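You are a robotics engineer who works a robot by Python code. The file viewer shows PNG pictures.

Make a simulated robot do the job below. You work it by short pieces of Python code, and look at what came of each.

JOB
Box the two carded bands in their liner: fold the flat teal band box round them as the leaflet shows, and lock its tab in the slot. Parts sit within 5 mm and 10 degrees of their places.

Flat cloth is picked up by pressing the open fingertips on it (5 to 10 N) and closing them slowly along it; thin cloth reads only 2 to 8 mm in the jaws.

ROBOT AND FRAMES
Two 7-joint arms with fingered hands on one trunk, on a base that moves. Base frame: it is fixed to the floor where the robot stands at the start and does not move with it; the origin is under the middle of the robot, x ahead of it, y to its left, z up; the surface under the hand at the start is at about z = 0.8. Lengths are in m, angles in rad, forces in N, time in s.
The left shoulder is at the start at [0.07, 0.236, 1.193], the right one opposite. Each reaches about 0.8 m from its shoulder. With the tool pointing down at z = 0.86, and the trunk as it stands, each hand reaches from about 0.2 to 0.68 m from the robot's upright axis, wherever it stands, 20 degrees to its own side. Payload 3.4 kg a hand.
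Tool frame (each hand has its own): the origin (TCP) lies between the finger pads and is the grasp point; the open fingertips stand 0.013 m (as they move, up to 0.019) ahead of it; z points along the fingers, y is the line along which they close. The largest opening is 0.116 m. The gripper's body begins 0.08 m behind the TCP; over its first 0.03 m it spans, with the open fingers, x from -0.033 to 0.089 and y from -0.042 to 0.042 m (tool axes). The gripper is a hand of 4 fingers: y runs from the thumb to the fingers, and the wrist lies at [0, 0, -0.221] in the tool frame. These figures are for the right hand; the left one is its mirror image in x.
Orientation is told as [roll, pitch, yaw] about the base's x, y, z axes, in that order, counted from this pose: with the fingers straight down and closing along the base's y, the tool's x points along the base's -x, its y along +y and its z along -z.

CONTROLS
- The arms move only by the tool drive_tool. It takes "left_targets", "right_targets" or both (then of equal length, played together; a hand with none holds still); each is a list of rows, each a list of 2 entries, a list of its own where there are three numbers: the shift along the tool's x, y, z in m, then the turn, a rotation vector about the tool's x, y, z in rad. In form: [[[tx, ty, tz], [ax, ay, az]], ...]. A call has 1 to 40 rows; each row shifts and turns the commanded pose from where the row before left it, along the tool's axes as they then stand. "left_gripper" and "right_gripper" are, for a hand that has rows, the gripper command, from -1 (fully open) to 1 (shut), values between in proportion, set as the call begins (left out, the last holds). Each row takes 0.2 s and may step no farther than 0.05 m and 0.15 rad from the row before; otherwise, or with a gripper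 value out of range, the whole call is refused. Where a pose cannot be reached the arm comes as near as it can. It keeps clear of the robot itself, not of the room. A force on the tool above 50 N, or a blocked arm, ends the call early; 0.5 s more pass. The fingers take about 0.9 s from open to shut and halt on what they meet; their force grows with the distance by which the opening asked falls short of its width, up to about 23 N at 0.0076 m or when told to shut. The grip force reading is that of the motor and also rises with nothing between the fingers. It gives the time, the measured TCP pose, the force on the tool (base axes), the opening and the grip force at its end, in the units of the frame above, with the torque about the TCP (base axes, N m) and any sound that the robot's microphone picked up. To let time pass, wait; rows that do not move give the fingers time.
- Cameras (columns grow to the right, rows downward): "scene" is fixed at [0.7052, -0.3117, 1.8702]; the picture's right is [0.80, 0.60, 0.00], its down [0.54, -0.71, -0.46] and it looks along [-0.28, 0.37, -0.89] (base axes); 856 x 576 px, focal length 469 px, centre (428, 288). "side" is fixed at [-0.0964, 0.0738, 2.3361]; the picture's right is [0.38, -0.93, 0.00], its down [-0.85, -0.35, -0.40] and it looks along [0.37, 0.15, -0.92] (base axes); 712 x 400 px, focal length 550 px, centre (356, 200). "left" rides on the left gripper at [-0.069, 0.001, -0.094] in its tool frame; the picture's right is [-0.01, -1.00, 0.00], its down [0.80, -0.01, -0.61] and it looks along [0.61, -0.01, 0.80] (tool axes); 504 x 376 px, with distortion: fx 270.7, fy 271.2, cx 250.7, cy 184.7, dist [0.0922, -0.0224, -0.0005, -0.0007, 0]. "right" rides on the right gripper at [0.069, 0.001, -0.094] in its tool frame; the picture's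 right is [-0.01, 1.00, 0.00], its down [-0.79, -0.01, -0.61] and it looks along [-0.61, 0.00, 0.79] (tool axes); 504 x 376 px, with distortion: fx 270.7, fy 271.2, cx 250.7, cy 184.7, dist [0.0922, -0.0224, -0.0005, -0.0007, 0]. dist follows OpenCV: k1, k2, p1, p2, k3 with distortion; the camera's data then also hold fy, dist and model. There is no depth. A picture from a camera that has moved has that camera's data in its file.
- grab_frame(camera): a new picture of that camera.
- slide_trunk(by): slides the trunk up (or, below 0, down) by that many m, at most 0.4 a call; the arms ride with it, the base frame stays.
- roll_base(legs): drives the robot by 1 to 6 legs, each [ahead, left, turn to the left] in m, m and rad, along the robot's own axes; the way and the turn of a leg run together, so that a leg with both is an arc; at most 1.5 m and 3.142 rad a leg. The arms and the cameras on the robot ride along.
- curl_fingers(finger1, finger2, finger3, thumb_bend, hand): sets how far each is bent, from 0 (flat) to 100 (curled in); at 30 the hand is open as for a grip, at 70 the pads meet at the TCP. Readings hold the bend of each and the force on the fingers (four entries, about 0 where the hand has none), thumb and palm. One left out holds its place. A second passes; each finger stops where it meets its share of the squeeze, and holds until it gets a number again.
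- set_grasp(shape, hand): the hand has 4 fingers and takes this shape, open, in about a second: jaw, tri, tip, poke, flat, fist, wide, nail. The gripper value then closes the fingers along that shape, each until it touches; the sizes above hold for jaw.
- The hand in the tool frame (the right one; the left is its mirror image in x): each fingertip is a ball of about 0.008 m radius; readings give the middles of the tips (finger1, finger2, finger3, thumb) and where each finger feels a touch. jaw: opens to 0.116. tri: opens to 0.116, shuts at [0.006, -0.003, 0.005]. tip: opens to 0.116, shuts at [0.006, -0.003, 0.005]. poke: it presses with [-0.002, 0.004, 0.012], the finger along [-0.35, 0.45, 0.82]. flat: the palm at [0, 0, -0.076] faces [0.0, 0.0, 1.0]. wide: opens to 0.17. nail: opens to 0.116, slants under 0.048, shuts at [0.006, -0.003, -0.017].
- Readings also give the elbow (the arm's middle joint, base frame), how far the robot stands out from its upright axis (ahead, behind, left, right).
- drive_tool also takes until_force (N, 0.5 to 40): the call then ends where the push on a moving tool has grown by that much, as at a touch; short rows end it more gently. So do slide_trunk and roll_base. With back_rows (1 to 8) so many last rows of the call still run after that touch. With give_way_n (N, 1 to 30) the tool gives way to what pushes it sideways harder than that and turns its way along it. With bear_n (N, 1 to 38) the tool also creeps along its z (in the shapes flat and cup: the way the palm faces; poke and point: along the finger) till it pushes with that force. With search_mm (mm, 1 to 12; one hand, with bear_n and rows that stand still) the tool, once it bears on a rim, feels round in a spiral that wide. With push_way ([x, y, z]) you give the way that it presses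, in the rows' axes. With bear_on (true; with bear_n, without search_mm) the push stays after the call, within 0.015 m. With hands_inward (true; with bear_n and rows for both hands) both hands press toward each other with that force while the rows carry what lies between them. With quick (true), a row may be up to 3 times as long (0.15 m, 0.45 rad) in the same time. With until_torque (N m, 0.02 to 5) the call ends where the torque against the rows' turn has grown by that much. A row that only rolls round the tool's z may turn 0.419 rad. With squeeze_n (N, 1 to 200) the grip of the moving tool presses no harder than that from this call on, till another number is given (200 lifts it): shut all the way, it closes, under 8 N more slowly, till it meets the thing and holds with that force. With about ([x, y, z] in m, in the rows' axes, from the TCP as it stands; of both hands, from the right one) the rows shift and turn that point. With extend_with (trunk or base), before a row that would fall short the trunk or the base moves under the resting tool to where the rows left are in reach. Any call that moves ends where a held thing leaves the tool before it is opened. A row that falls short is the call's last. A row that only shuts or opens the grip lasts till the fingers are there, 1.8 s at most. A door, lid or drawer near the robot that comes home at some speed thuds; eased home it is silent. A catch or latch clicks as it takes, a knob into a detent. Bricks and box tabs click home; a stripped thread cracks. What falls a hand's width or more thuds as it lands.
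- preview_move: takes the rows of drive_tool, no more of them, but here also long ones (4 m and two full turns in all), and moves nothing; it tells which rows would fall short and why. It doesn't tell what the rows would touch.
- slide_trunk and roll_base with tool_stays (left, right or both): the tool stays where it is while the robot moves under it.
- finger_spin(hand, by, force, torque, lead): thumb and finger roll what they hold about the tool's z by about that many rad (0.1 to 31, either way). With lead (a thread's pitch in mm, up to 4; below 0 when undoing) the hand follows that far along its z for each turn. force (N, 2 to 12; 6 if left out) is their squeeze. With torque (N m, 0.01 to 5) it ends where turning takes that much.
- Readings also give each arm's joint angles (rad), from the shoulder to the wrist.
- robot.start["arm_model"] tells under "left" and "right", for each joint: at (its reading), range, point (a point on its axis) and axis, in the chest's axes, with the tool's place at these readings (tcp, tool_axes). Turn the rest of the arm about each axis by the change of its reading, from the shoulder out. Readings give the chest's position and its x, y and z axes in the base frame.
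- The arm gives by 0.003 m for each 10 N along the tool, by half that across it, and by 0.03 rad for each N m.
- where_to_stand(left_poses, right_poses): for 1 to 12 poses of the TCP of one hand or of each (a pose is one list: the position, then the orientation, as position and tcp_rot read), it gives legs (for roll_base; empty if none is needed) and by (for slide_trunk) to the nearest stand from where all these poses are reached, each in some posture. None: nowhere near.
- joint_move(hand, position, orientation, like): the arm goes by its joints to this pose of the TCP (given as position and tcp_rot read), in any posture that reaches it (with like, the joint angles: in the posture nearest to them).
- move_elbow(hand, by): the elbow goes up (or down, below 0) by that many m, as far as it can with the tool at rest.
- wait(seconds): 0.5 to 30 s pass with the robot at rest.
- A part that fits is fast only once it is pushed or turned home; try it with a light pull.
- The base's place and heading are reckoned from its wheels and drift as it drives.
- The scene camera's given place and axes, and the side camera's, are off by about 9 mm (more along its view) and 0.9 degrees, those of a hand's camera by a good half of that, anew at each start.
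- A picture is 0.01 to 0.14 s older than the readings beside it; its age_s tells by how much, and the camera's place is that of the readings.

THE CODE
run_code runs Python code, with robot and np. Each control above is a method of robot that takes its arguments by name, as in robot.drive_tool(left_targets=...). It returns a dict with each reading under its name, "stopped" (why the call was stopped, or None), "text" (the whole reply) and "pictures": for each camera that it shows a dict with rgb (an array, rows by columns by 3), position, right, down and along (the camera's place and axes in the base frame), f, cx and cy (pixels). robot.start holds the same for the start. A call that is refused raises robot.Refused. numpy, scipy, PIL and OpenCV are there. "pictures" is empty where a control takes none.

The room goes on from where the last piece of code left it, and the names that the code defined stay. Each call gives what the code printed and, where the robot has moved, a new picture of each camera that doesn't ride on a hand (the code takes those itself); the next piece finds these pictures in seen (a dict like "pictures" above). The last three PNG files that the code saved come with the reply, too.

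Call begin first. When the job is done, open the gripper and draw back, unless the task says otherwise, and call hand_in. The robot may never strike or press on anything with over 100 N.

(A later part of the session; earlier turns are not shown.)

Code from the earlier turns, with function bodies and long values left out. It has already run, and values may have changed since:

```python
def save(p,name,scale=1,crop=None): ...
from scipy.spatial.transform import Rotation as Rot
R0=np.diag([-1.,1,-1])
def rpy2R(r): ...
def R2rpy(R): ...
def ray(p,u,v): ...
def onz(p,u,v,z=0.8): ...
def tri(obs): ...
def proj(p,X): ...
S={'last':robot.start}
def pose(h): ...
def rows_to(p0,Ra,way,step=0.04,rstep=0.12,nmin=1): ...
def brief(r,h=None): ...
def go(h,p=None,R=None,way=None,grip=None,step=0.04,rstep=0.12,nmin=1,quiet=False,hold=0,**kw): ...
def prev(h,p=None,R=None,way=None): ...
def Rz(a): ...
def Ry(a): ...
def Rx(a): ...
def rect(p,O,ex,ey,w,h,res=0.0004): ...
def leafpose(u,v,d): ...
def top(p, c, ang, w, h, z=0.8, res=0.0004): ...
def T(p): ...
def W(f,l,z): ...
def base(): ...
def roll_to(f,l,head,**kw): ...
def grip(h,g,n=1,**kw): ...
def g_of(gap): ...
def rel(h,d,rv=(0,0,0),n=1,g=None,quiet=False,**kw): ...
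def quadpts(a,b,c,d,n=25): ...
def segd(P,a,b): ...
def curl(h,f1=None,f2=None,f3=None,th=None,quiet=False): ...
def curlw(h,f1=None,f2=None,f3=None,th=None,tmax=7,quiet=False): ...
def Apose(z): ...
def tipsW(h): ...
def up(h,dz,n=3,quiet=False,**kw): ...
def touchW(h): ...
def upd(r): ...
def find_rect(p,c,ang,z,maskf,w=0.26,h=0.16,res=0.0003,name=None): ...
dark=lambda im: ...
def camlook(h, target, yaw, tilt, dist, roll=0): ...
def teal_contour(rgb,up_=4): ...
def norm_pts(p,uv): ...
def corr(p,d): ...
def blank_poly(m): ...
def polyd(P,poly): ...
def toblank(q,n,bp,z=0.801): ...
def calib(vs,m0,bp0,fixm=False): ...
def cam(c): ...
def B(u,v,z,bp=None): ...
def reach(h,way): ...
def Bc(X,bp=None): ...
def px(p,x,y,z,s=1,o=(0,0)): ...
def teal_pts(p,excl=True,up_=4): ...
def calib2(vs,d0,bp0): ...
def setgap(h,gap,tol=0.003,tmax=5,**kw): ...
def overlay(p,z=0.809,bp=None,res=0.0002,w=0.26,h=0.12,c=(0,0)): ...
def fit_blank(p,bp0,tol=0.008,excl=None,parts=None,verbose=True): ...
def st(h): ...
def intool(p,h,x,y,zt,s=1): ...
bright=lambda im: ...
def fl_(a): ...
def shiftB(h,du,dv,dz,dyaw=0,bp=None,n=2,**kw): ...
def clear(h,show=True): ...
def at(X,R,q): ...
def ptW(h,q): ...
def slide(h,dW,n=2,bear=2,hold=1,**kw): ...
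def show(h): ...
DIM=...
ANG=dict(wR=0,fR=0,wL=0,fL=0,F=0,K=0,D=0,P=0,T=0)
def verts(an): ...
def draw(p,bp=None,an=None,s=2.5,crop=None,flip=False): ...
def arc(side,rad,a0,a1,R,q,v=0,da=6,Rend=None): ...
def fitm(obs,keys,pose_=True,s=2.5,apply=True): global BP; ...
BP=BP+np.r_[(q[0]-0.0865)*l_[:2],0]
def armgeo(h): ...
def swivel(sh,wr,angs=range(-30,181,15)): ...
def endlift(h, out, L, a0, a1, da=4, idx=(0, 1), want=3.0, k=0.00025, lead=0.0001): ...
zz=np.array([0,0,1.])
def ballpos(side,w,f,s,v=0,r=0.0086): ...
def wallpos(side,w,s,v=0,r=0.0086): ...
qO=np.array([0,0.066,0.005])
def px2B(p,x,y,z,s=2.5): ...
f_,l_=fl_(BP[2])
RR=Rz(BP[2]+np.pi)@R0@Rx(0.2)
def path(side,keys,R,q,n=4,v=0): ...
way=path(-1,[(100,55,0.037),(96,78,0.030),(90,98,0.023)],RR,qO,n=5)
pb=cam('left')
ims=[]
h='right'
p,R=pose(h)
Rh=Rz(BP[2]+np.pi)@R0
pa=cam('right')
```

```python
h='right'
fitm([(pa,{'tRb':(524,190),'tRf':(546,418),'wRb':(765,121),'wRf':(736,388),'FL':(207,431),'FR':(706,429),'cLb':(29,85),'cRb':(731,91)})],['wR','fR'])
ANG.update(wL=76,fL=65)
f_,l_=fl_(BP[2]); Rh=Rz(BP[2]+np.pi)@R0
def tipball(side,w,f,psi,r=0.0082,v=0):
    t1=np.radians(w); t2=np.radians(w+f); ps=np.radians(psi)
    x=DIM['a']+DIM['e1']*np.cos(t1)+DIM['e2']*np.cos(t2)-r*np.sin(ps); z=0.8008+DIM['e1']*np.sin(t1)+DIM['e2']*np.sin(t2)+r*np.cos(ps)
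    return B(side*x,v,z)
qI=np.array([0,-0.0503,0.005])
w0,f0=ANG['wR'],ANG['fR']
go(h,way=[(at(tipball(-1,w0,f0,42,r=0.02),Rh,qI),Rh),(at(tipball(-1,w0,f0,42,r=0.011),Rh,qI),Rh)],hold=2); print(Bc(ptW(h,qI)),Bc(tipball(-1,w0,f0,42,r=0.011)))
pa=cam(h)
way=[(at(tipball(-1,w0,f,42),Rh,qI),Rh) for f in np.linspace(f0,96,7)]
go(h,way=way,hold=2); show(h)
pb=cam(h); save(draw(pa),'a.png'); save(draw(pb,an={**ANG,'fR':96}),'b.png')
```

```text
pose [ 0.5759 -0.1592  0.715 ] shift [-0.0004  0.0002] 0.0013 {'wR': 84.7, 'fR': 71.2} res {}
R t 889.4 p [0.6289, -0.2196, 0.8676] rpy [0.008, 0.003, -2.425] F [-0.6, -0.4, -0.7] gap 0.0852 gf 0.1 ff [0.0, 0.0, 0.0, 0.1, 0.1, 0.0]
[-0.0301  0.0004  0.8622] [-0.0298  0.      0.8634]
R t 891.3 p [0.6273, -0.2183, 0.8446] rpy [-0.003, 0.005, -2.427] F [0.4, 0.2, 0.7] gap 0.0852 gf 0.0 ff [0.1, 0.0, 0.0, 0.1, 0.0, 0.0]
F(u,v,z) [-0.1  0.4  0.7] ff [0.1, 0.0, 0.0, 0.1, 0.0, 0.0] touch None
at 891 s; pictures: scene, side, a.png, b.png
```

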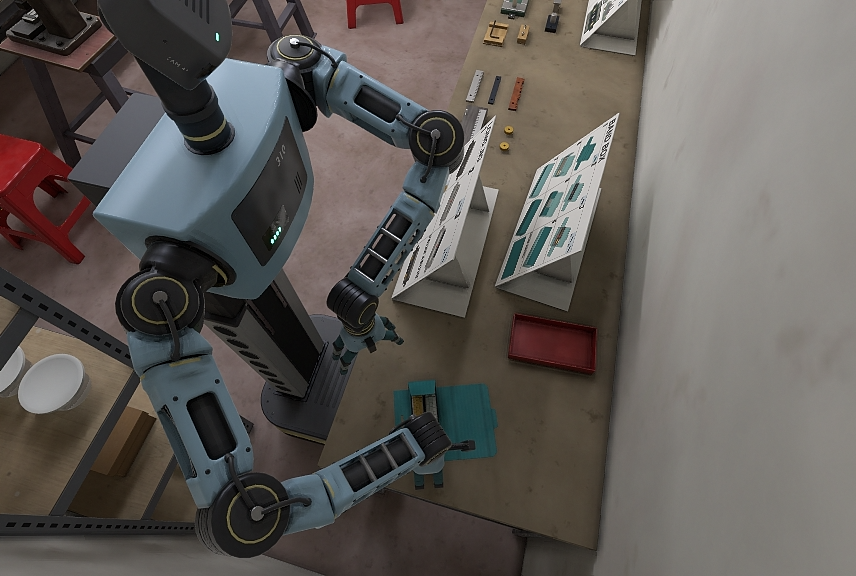

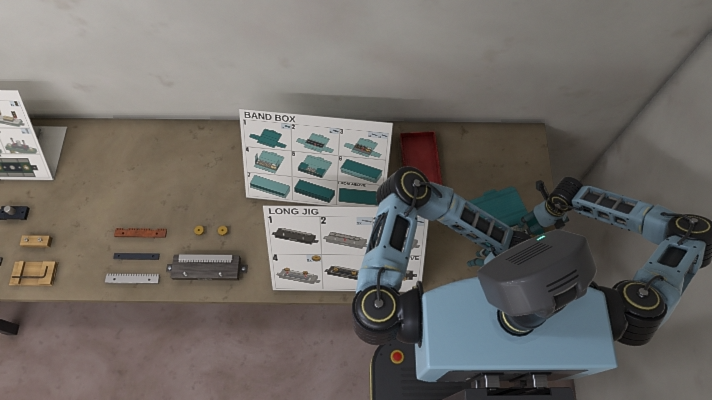

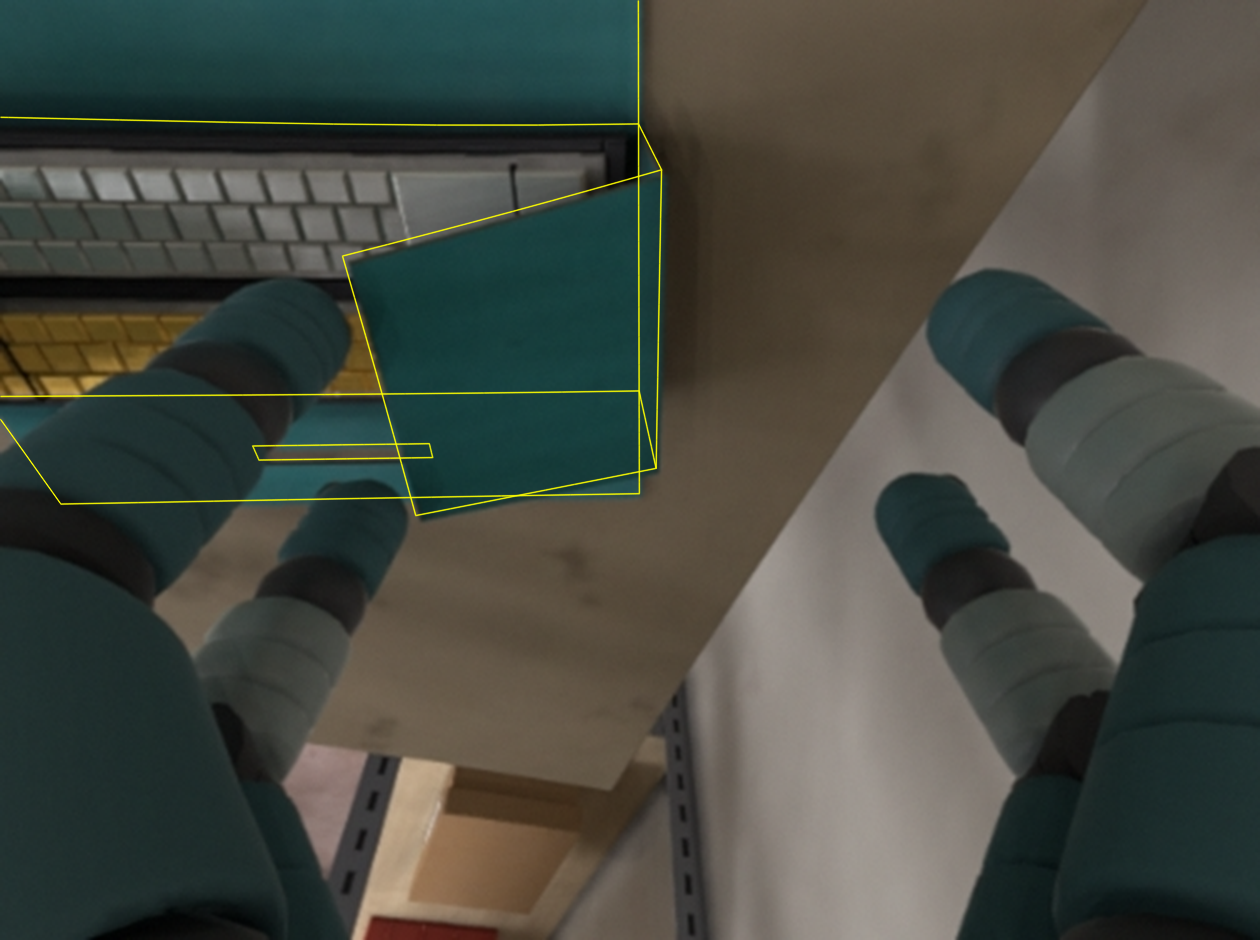

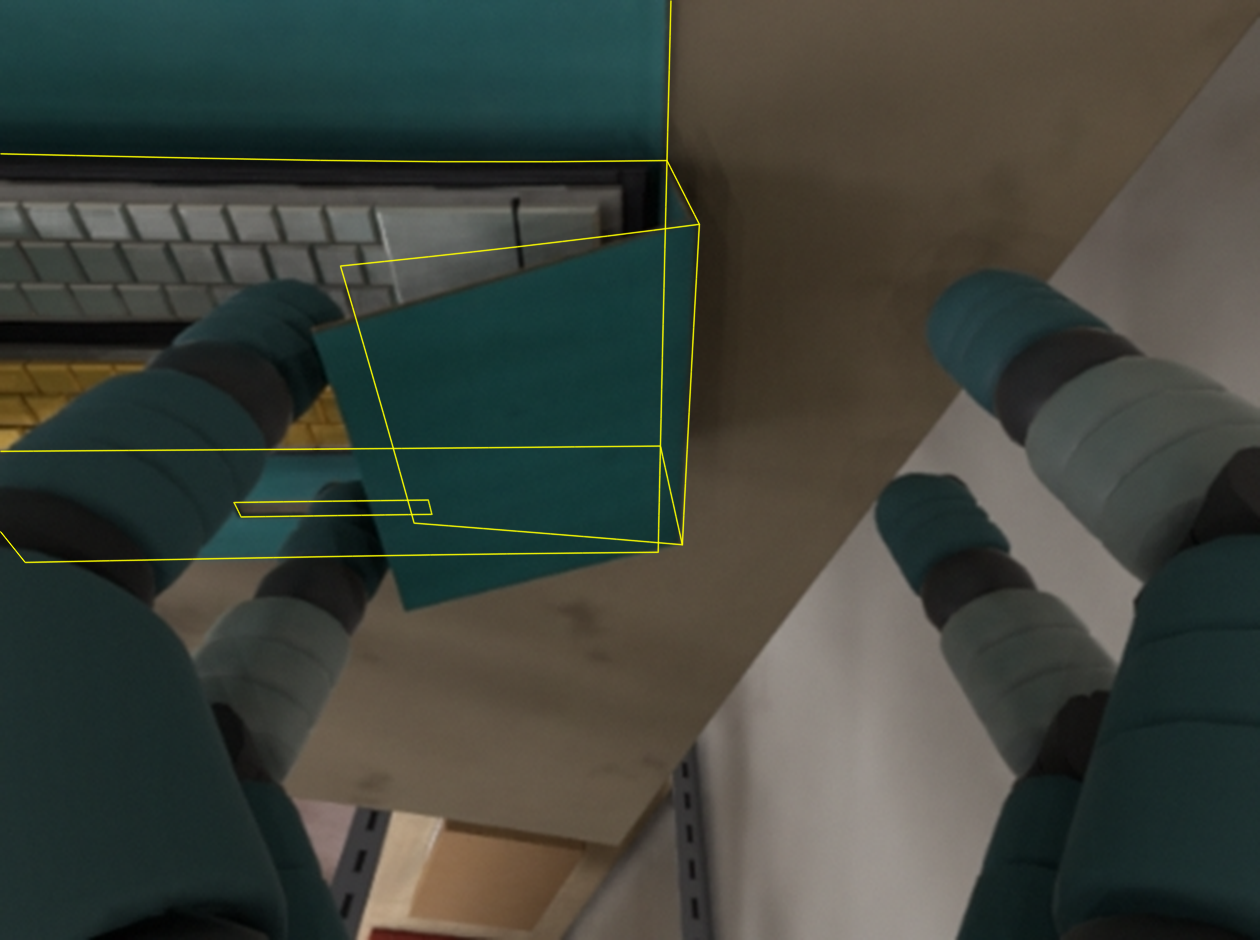

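```python
h='right'
p,R=pose(h)
go(h,way=[(p+0.013*l_,R),(p+0.013*l_+0.03*zz,R),(at(tipball(-1,w0,f0,10,r=0.016),Rh,qI),Rh),(at(tipball(-1,w0,f0,12,r=0.011),Rh,qI),Rh)],step=0.02,hold=2); print(Bc(ptW(h,qI)),Bc(tipball(-1,w0,f0,12,r=0.011)))
pa=cam(h)
way=[(at(tipball(-1,w,f,ps),Rh,qI),Rh) for w,f,ps in zip(np.linspace(w0,82,7),np.linspace(f0,96,7),np.linspace(12,20,7))]
go(h,way=way,hold=2); show(h)
pb=cam(h); save(draw(pa),'a.png'); save(draw(pb,an={**ANG,'wR':82,'fR':96}),'b.png')
```

```text
R t 893.0 p [0.6321, -0.2222, 0.8717] rpy [-0.003, -0.003, -2.426] F [-0.5, 0.0, -0.2] gap 0.0852 gf 0.1 ff [0.0, 0.0, 0.0, 0.0, 0.0, 0.1]
[-0.0341  0.0011  0.8669] [-0.0348 -0.      0.8659]
R t 894.8 p [0.6279, -0.2213, 0.8478] rpy [0.003, -0.005, -2.427] F [0.2, -0.6, 0.8] gap 0.0852 gf 0.0 ff [0.0, 0.0, 0.1, 0.0, 0.1, 0.0]
F(u,v,z) [-0.6 -0.2  0.8] ff [0.0, 0.0, 0.1, 0.0, 0.1, 0.0] touch None
at 895 s; pictures: scene, side, a.png, b.png
```

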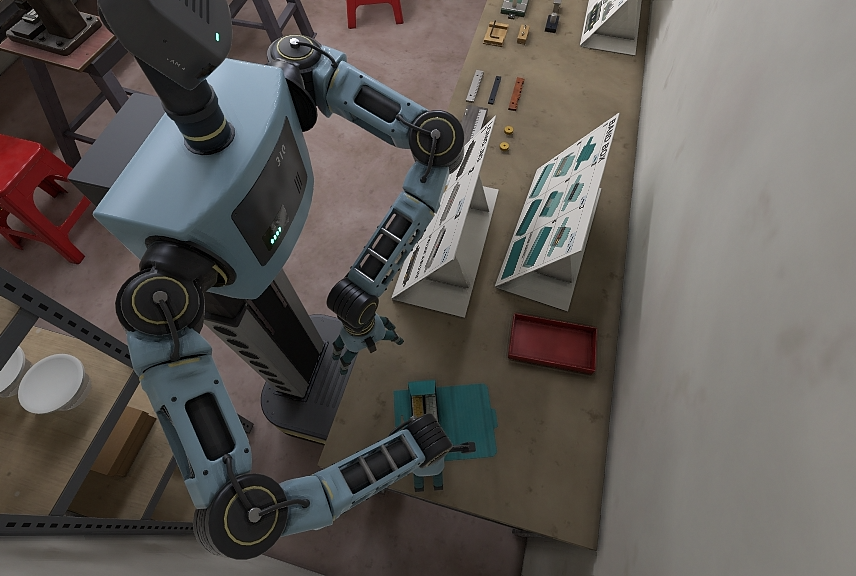

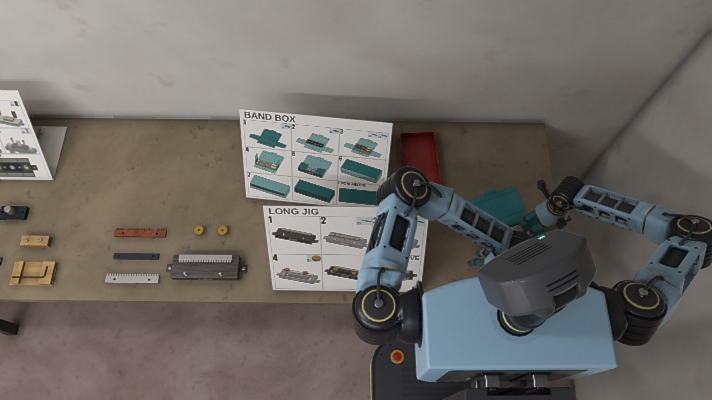

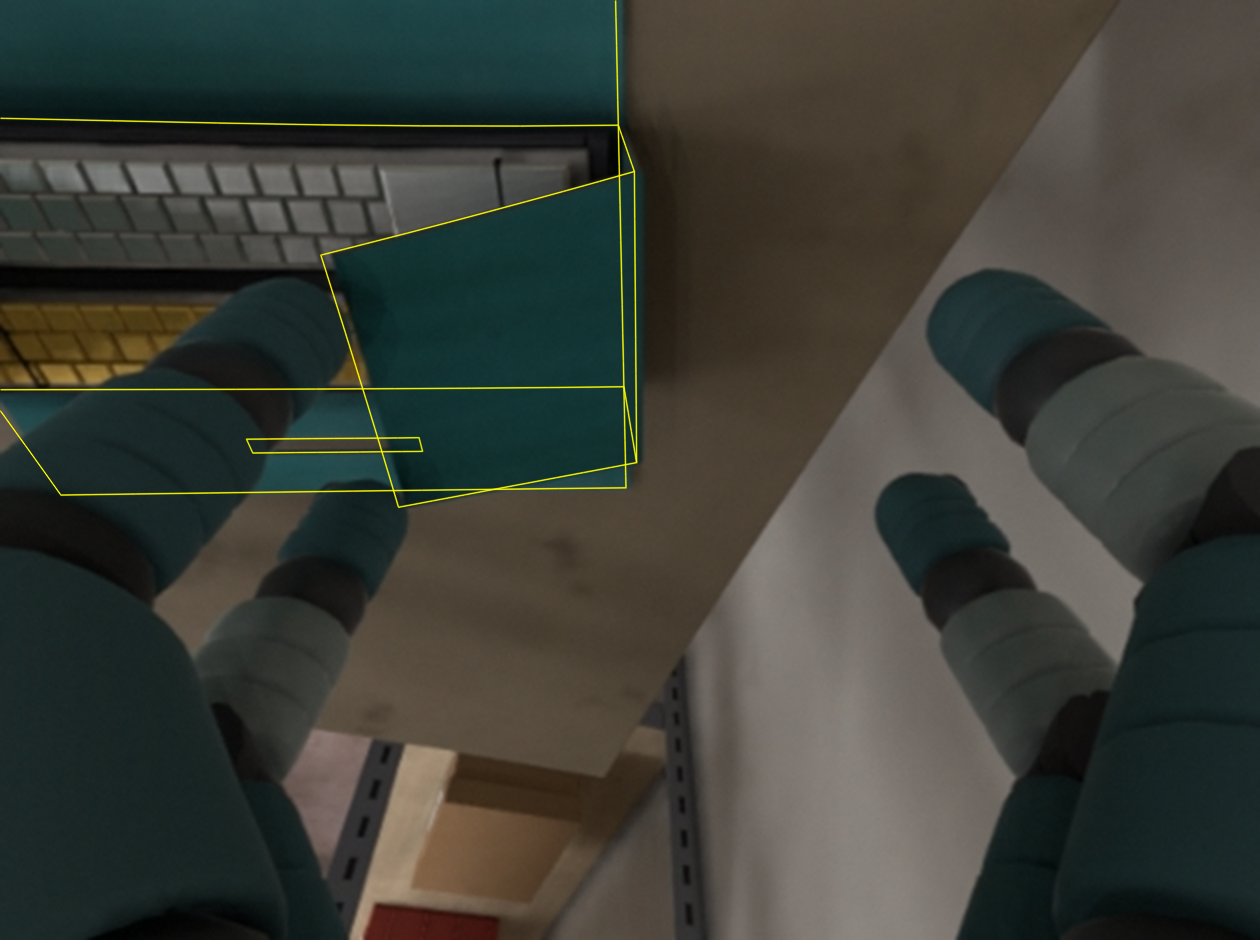

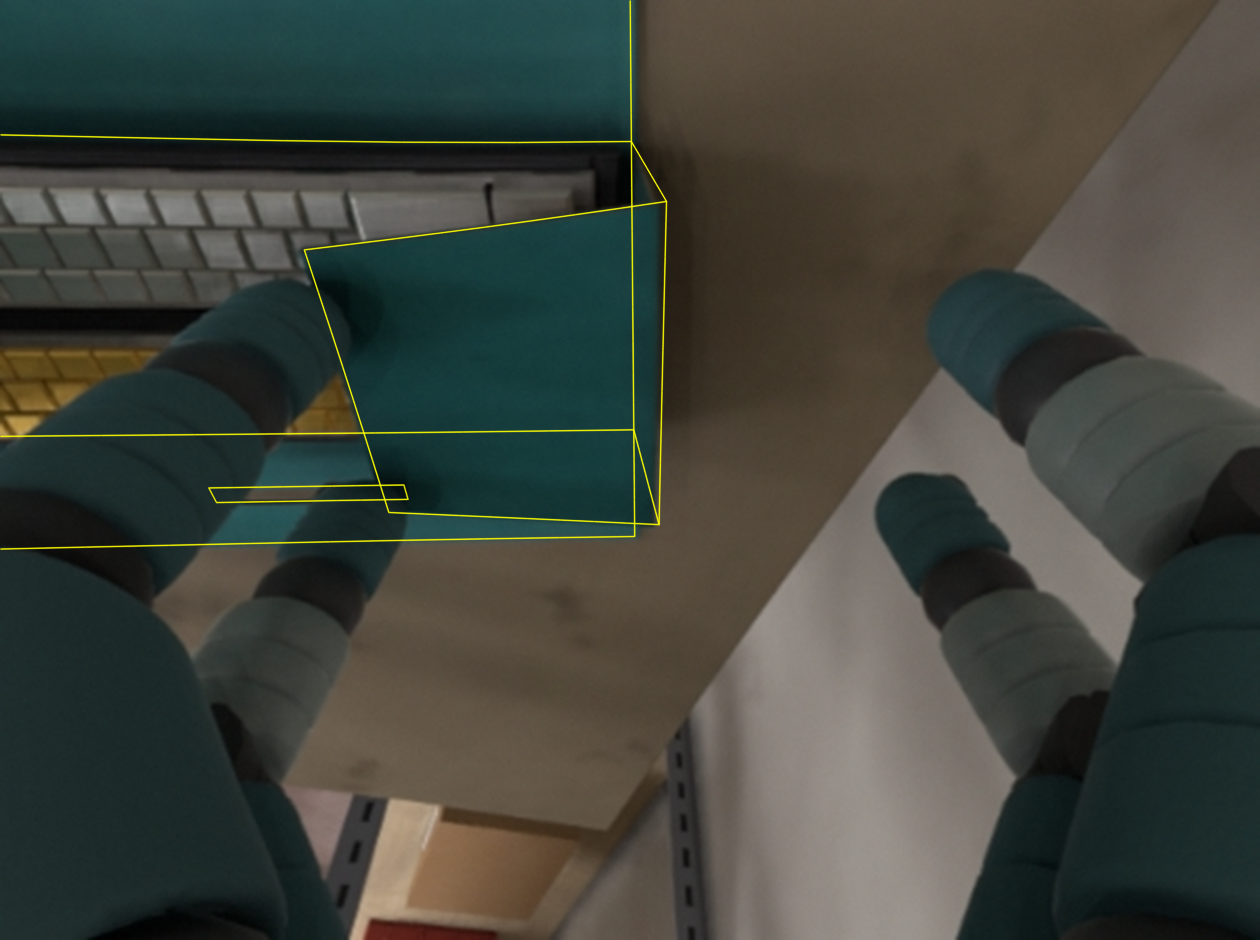

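```python
h='right'
way=[(at(tipball(-1,82,f,21),Rh,qI),Rh) for f in np.linspace(99,112,5)]
go(h,way=way,hold=2); show(h); print(Bc(ptW(h,qI)))
pa=cam(h); save(draw(pa,an={**ANG,'wR':82,'fR':112}),'a.png')
r=upd(robot.wait(seconds=30))
way=[(at(tipball(-1,83,f,18),Rh,qI),Rh) for f in np.linspace(107,82,6)]+[(B(-0.05,0,0.90),Rh),(B(0.0,0,0.90),Rh)]
go(h,way=way,hold=2)
pb=cam(h); save(draw(pb,an={**ANG,'wR':84,'fR':92}),'b.png')
```

```text
R t 896.3 p [0.6303, -0.222, 0.8332] rpy [0.002, 0.005, -2.426] F [0.6, 0.9, 0.3] gap 0.0852 gf 0.1 ff [0.0, 0.0, 0.2, 0.0, 0.1, 0.0]
F(u,v,z) [0.3 1.  0.3] ff [0.0, 0.0, 0.2, 0.0, 0.1, 0.0] touch None 
[-0.0328 -0.0001  0.8281]
R t 929.0 p [0.5759, -0.159, 0.9011] rpy [0.002, -0.002, -2.427] F [0.2, 0.1, 0.0] gap 0.0852 gf 0.1 ff [0.1, 0.0, 0.0, 0.0, 0.1, 0.0]
at 929 s; pictures: scene, side, a.png, b.png
```

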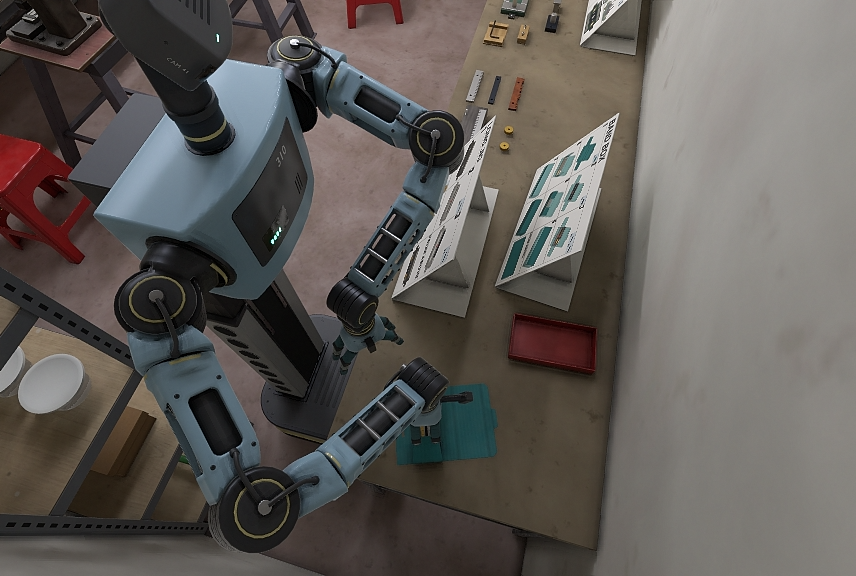

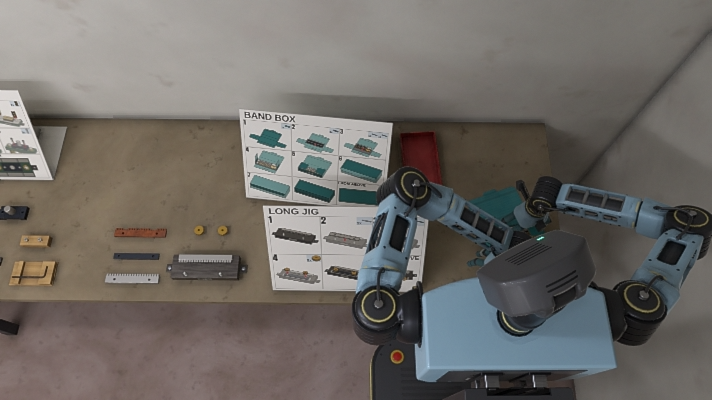

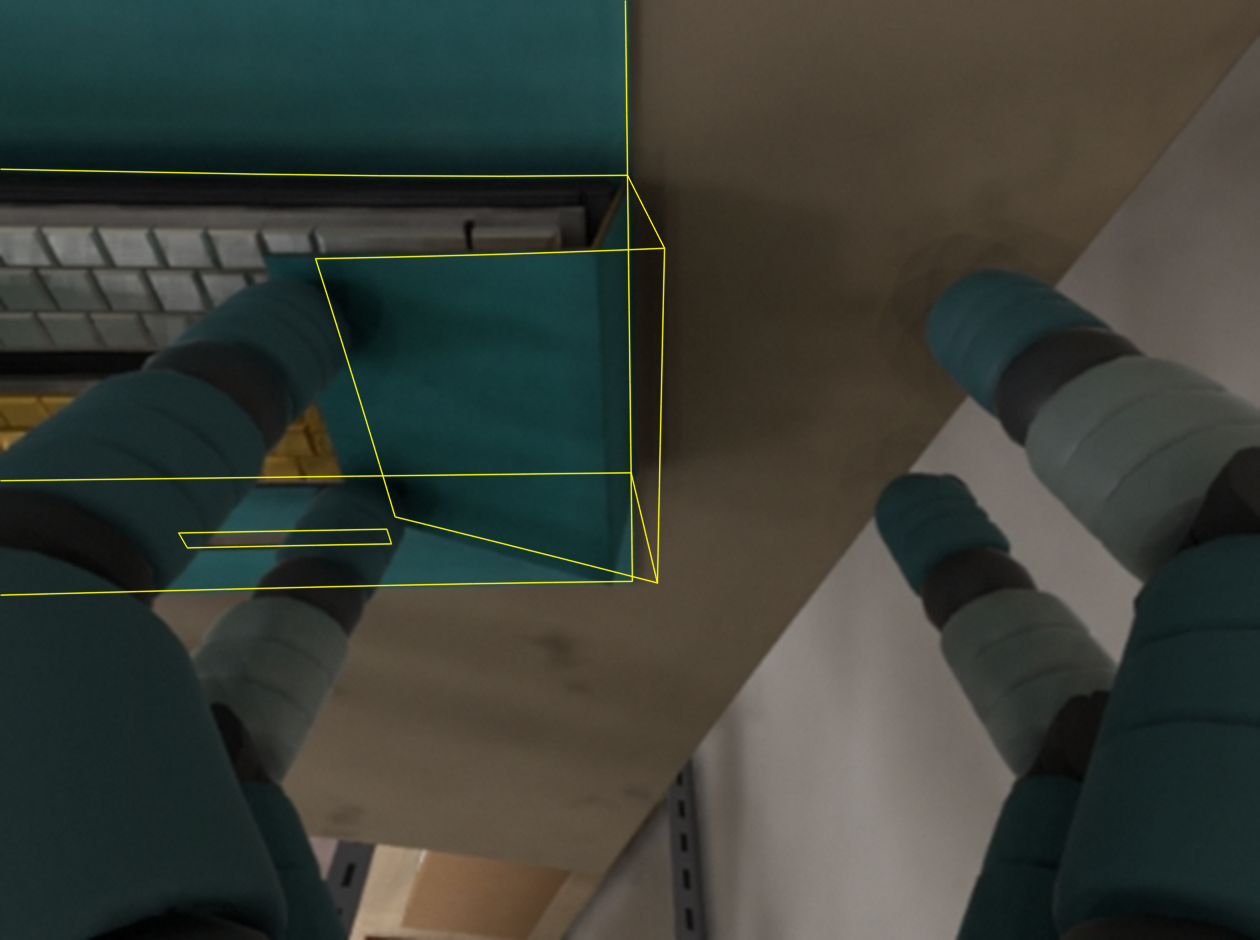

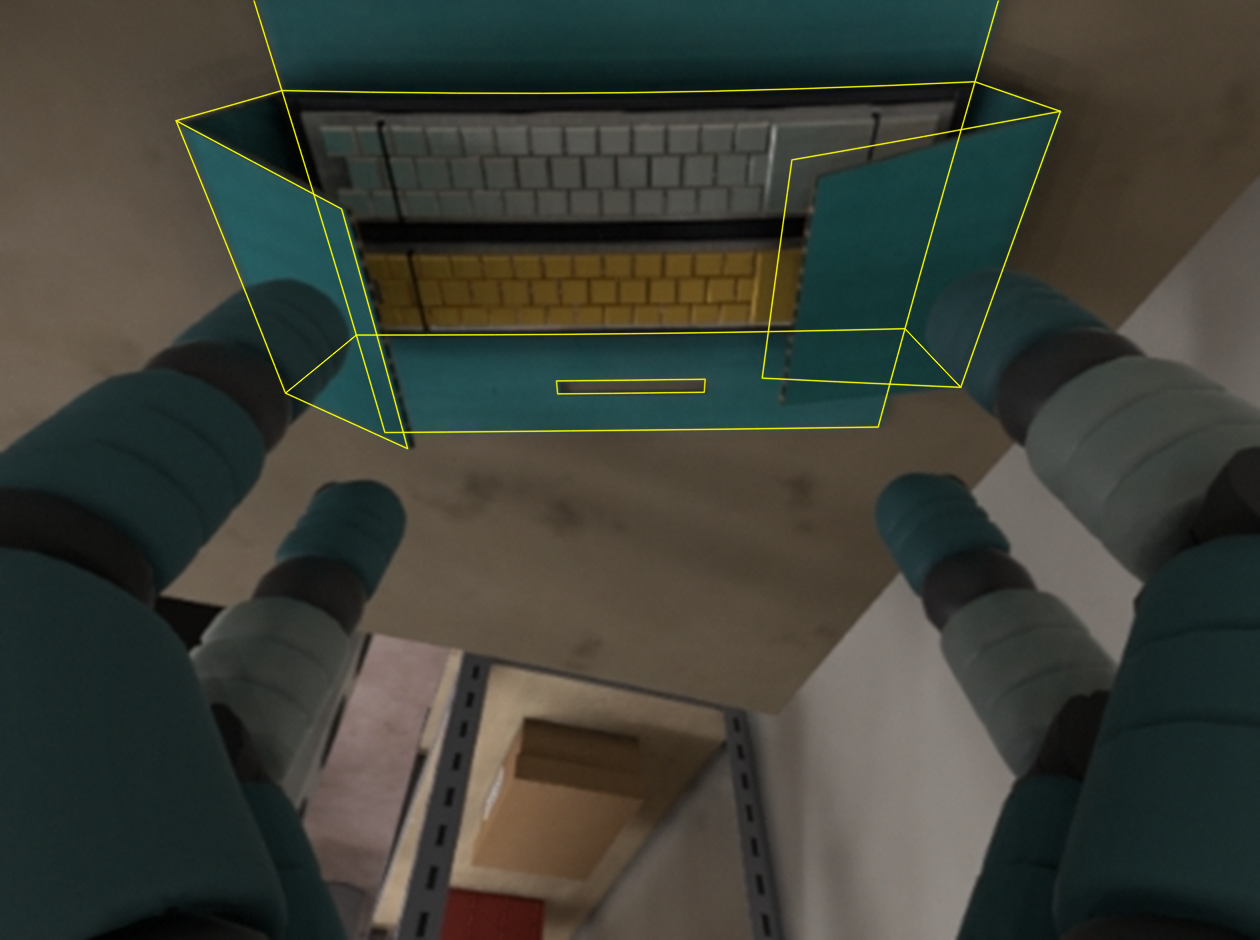

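```python
h='right'
fitm([(pb,{'tRb':(816,178),'tRf':(781,404),'wRb':(1060,112),'FL':(386,433),'FR':(879,428),'cLb':(283,91),'cRb':(976,82),'wLb':(178,123),'tLb':(347,212),'tLf':(413,448)})],['wR','fR','wL','fL'])
f_,l_=fl_(BP[2]); Rh=Rz(BP[2]+np.pi)@R0
def lean(R,inward,side):  # wrist toward the box middle for a flap on that side
    return Rot.from_rotvec(side*np.radians(inward)*f_).as_matrix()@R
print(lean(Rh,20,-1)[:,2]@l_)
def press_flap(h,side,R,q,w1,f1,psi0,lean0=0,n=9):
    k='R' if side<0 else 'L'; w0,f0=ANG['w'+k],ANG['f'+k]
    Ra=lean(R,lean0,side)
    go(h,way=[(at(tipball(side,w0,f0,psi0,r=0.022),Ra,q),Ra),(at(tipball(side,w0,f0,psi0,r=0.011),Ra,q),Ra)],hold=3,quiet=True)
    e=tipball(side,w0,f0,psi0,r=0.011)-ptW(h,q); print('err',Bc(B(0,0,0)+e))
    way=[]
    for t in np.linspace(0,1,n+1):
        w=w0+(w1-w0)*min(1,2*t); f=f0+(f1-f0)*t; d=(w+f)-(w0+f0); Ri=lean(R,lean0+d*0.9,side)
        way.append((at(tipball(side,w,f,psi0+0.9*d),Ri,q),Ri))
    go(h,way=way,hold=2); show(h); clear(h)
    return way
wayR=press_flap(h,-1,Rh,qI,82,112,22)
pa=cam(h); save(draw(pa,an={**ANG,'wR':82,'fR':112}),'a.png')
```

```text
pose [ 0.5759 -0.1597  0.7166] shift [-0.0003 -0.0003] 0.0016 {'wR': 84.2, 'fR': 78.3, 'wL': 76.1, 'fL': 65.6} res {}
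-0.3420201433256686
err [ 0.0007 -0.0011  0.0016]
R t 933.0 p [0.623, -0.2129, 0.8548] rpy [0.491, 0.004, -2.419] F [0.6, -0.3, -0.4] gap 0.0852 gf 0.0 ff [0.0, 0.1, 0.4, 0.1, 0.2, 0.0]
F(u,v,z) [-0.6  0.3 -0.4] ff [0.0, 0.1, 0.4, 0.1, 0.2, 0.0] touch [None, None, [-0.0346, -0.0189, 0.8224], None] 
right clear {'jig': (0.192, 'wrist'), 'bb': (0.344, 'wrist'), 'wallR': (0.136, 'elbow'), 'wallB': (0.293, 'cam')} elbow [ 0.347 -0.556  1.223] tcp [ 0.499 -0.429  0.855]
at 933 s; pictures: scene, side, a.png
```

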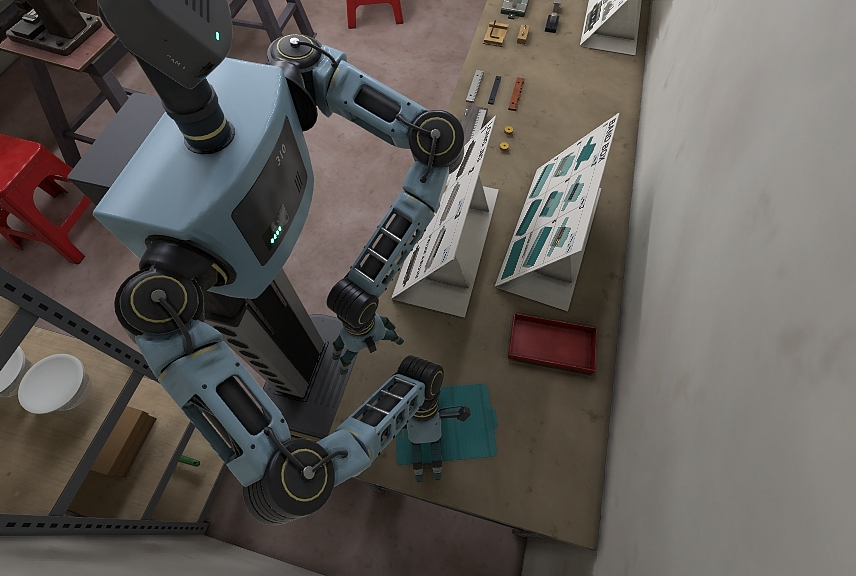

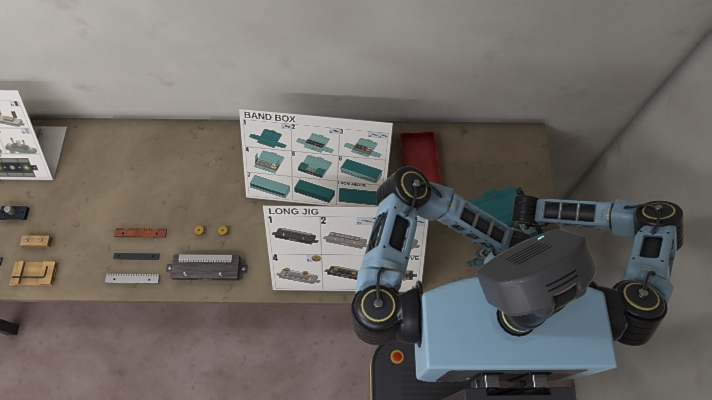

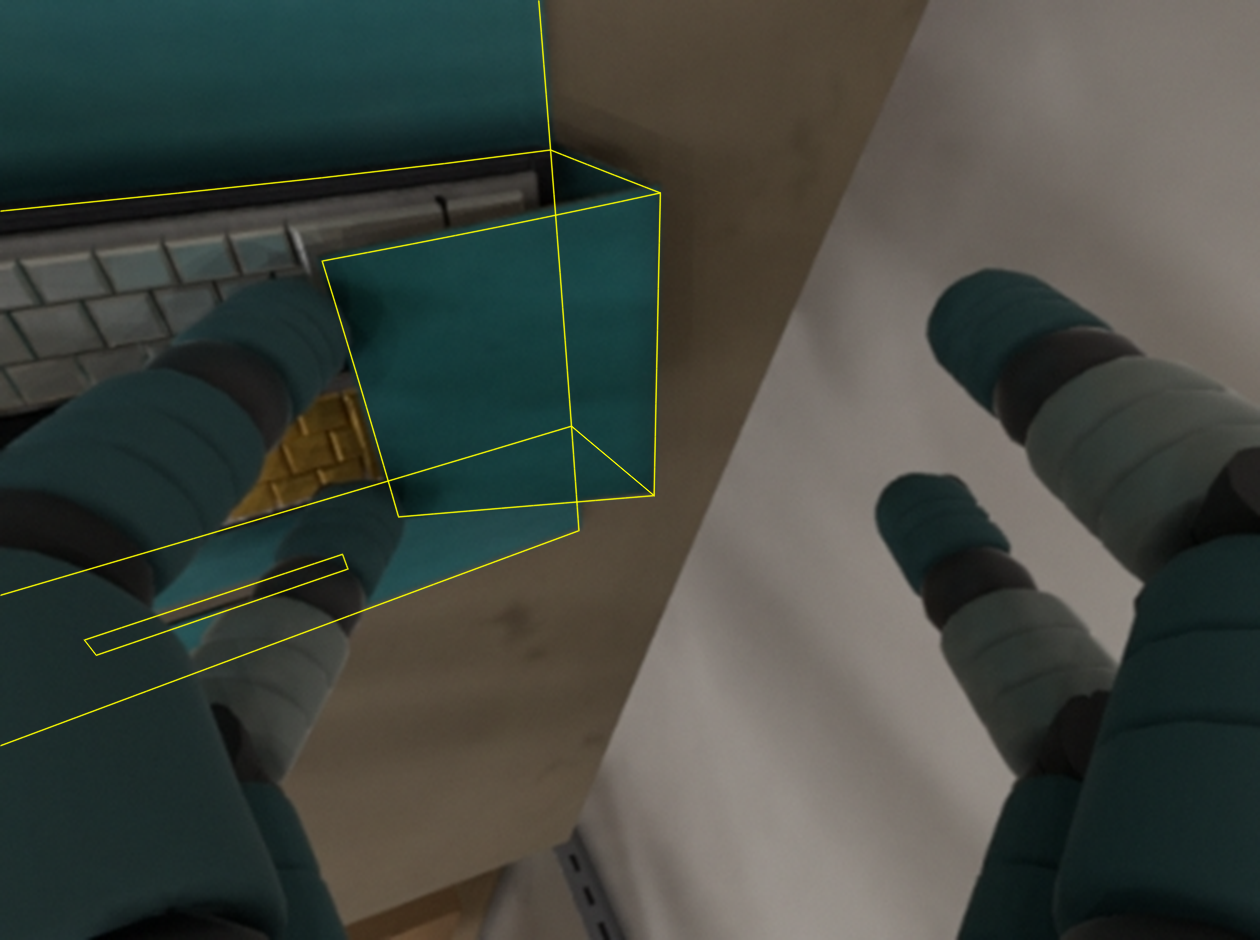

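```python
h='right'
r=upd(robot.wait(seconds=30))
go(h,way=wayR[::-1][1:]+[(B(-0.07,0,0.90),Rh),(B(0.0,0,0.905),Rh)],hold=2)
pb=cam(h); save(draw(pb,an={**ANG,'wR':84,'fR':92}),'a.png')
pl,Rl_=pose('left'); go('left',B(0.16,-0.17,0.95),Rl_); clear('left')
qJ=np.array([0,0.0495,0.005])
wayL=press_flap(h,1,Rh,qJ,76,114,5,lean0=-8,n=12)
pa=cam(h); save(draw(pa,an={**ANG,'wL':76,'fL':114}),'b.png')
```

```text
R t 966.3 p [0.5752, -0.1617, 0.9061] rpy [0.001, -0.002, -2.425] F [0.2, -1.2, 0.0] gap 0.085 gf 0.0 ff [0.1, 0.0, 0.1, 0.1, 0.1, 0.0]
L t 967.3 p [0.3428, -0.1494, 0.9497] rpy [0.003, 0.003, 2.73] F [0.2, -0.4, -0.2] gap 0.1155 gf 0.0 ff [0.0, 0.1, 0.1, 0.1, 0.1, 0.0]
left clear {'jig': (0.136, 'elbow'), 'bb': (0.295, 'elbow'), 'wallR': (0.422, 'f1'), 'wallB': (0.405, 'elbow')} elbow [ 0.399 -0.007  1.268] tcp [ 0.263 -0.266  0.95 ]
err [-0.0008 -0.0002  0.0003]
R t 972.0 p [0.5296, -0.1066, 0.8631] rpy [-0.62, -0.001, -2.423] F [0.8, -0.6, 1.1] gap 0.0851 gf 0.1 ff [0.4, 0.3, 0.0, 0.1, 0.0, 0.0]
F(u,v,z) [-1.   0.2  1.1] ff [0.4, 0.3, 0.0, 0.1, 0.0, 0.0] touch [None, [0.0379, -0.019, 0.8259], None, None] 
right clear {'jig': (0.18, 'f3'), 'bb': (0.3, 'f3'), 'wallR': (0.1, 'elbow'), 'wallB': (0.305, 'cam')} elbow [ 0.299 -0.592  1.201] tcp [ 0.452 -0.296  0.863]
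at 972 s; pictures: scene, side, a.png, b.png
```

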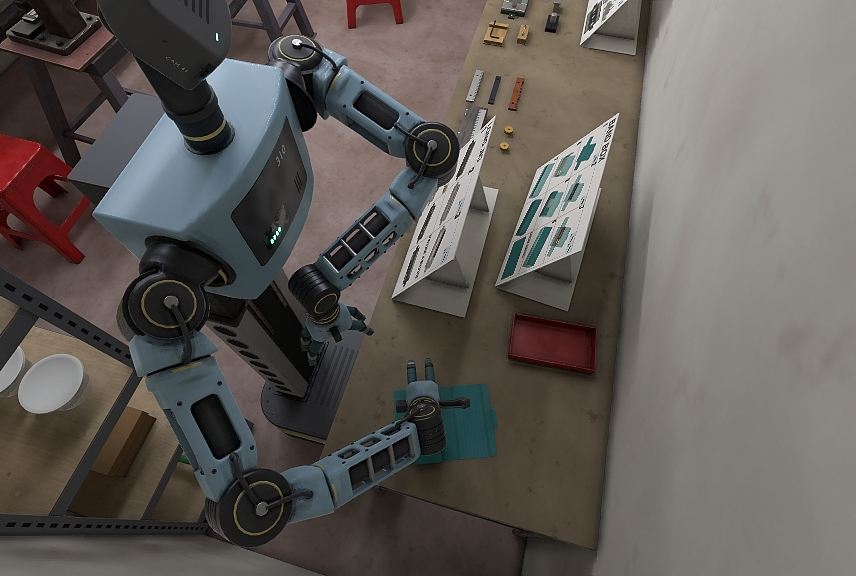

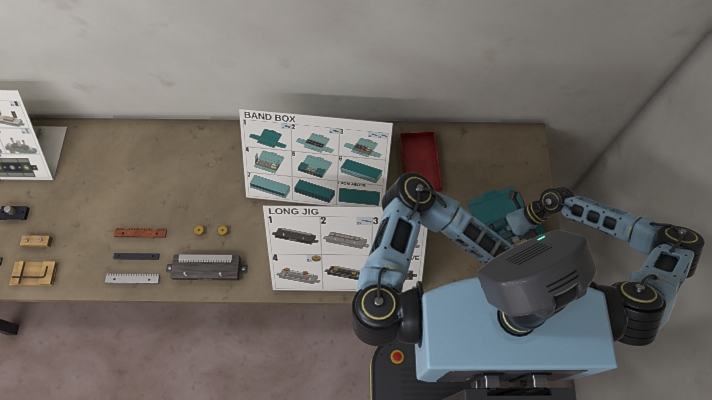

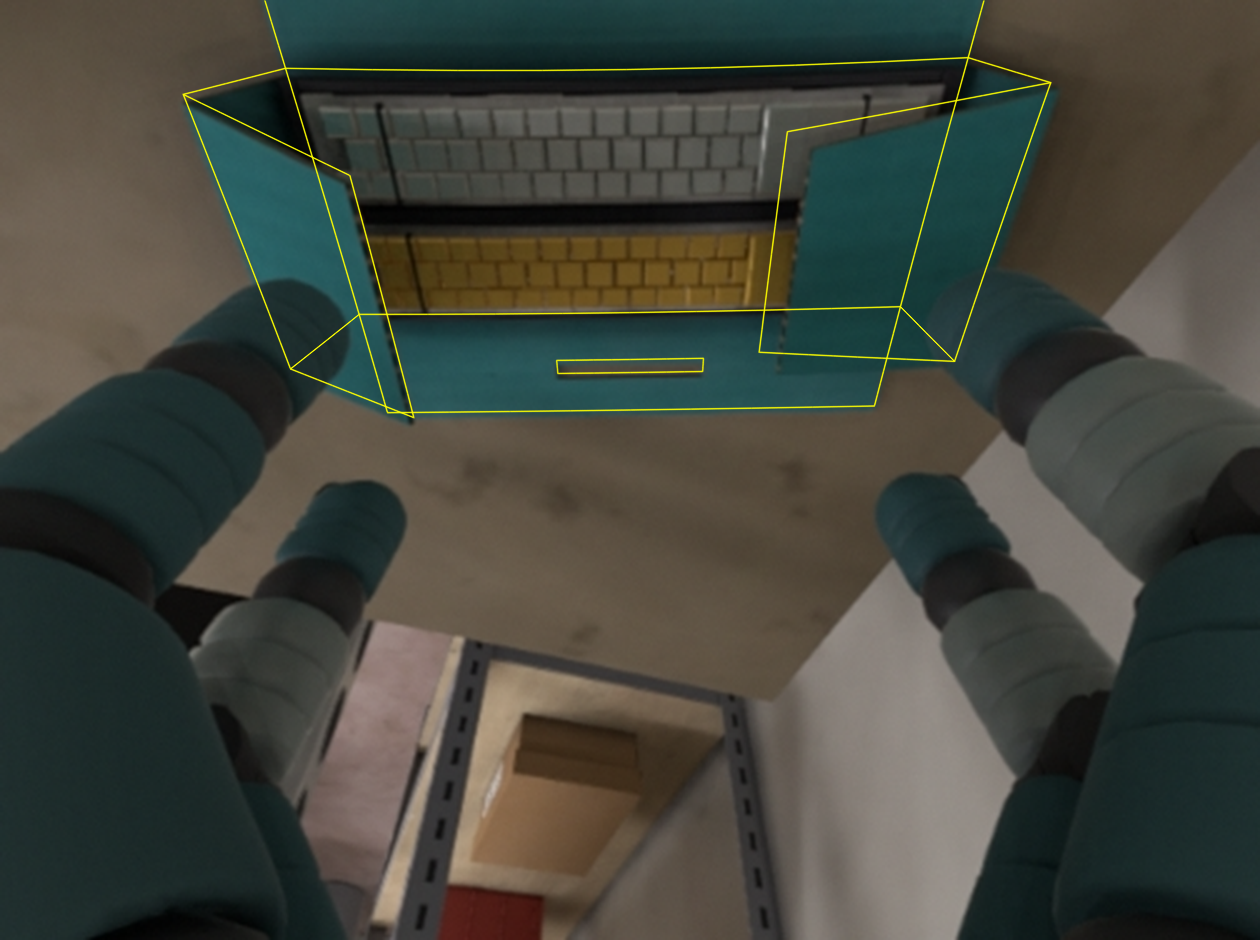

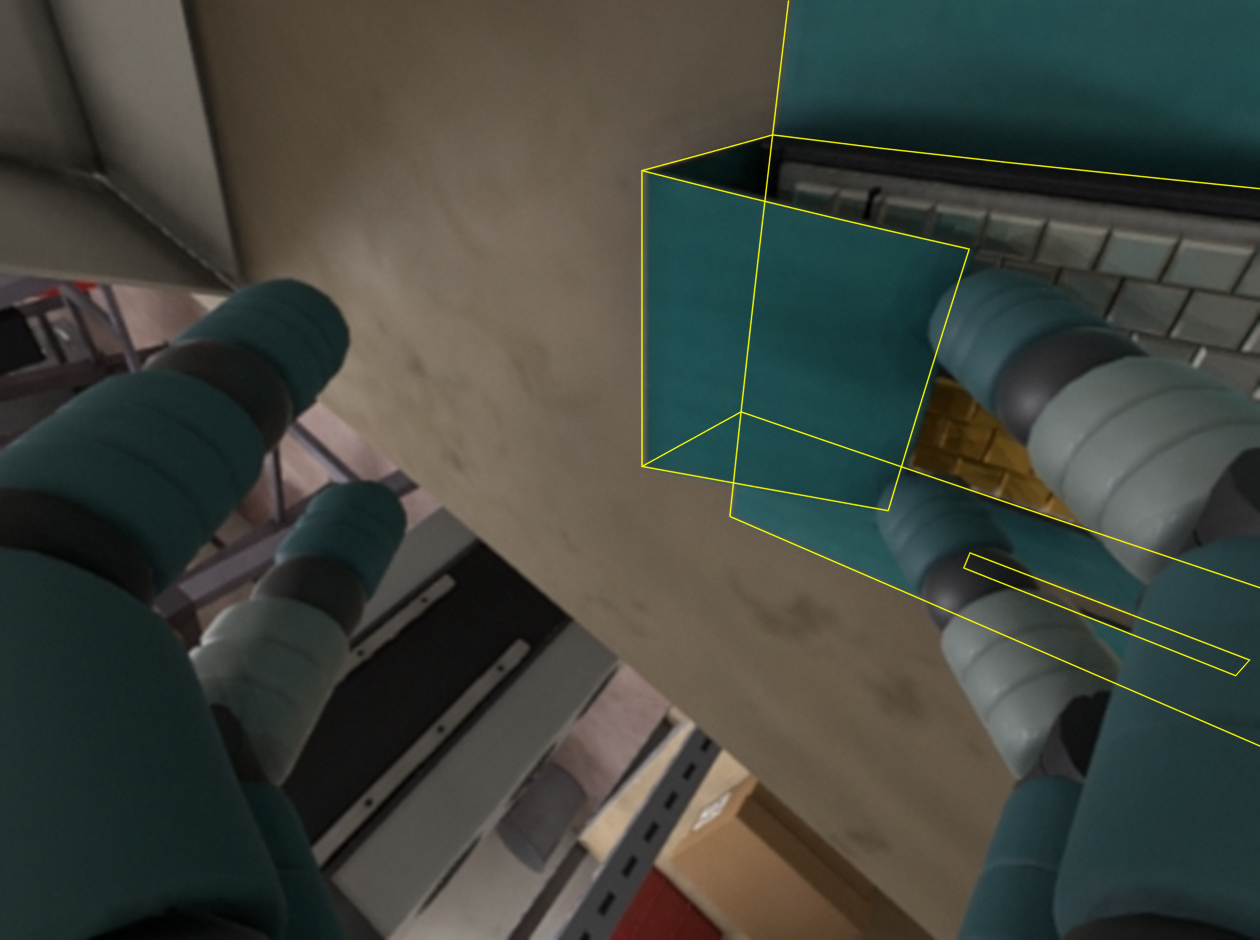

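```python
h='right'
r=upd(robot.wait(seconds=30))
go(h,way=wayL[::-1][1:8]+[(B(0.07,0,0.90),Rh),(B(0.0,0.02,0.89),Rh)],hold=2,grip=None)
setgap(h,0.116)
pb=cam(h); save(draw(pb,an={**ANG,'wR':84,'fR':84,'wL':76,'fL':84}),'a.png')
```

```text
R t 1004.9 p [0.5922, -0.1449, 0.8897] rpy [0.001, 0.001, -2.425] F [-0.5, 0.5, 0.0] gap 0.0849 gf 0.0 ff [0.0, 0.0, 0.0, 0.1, 0.1, 0.0]
at 1006 s; pictures: scene, side, a.png
```

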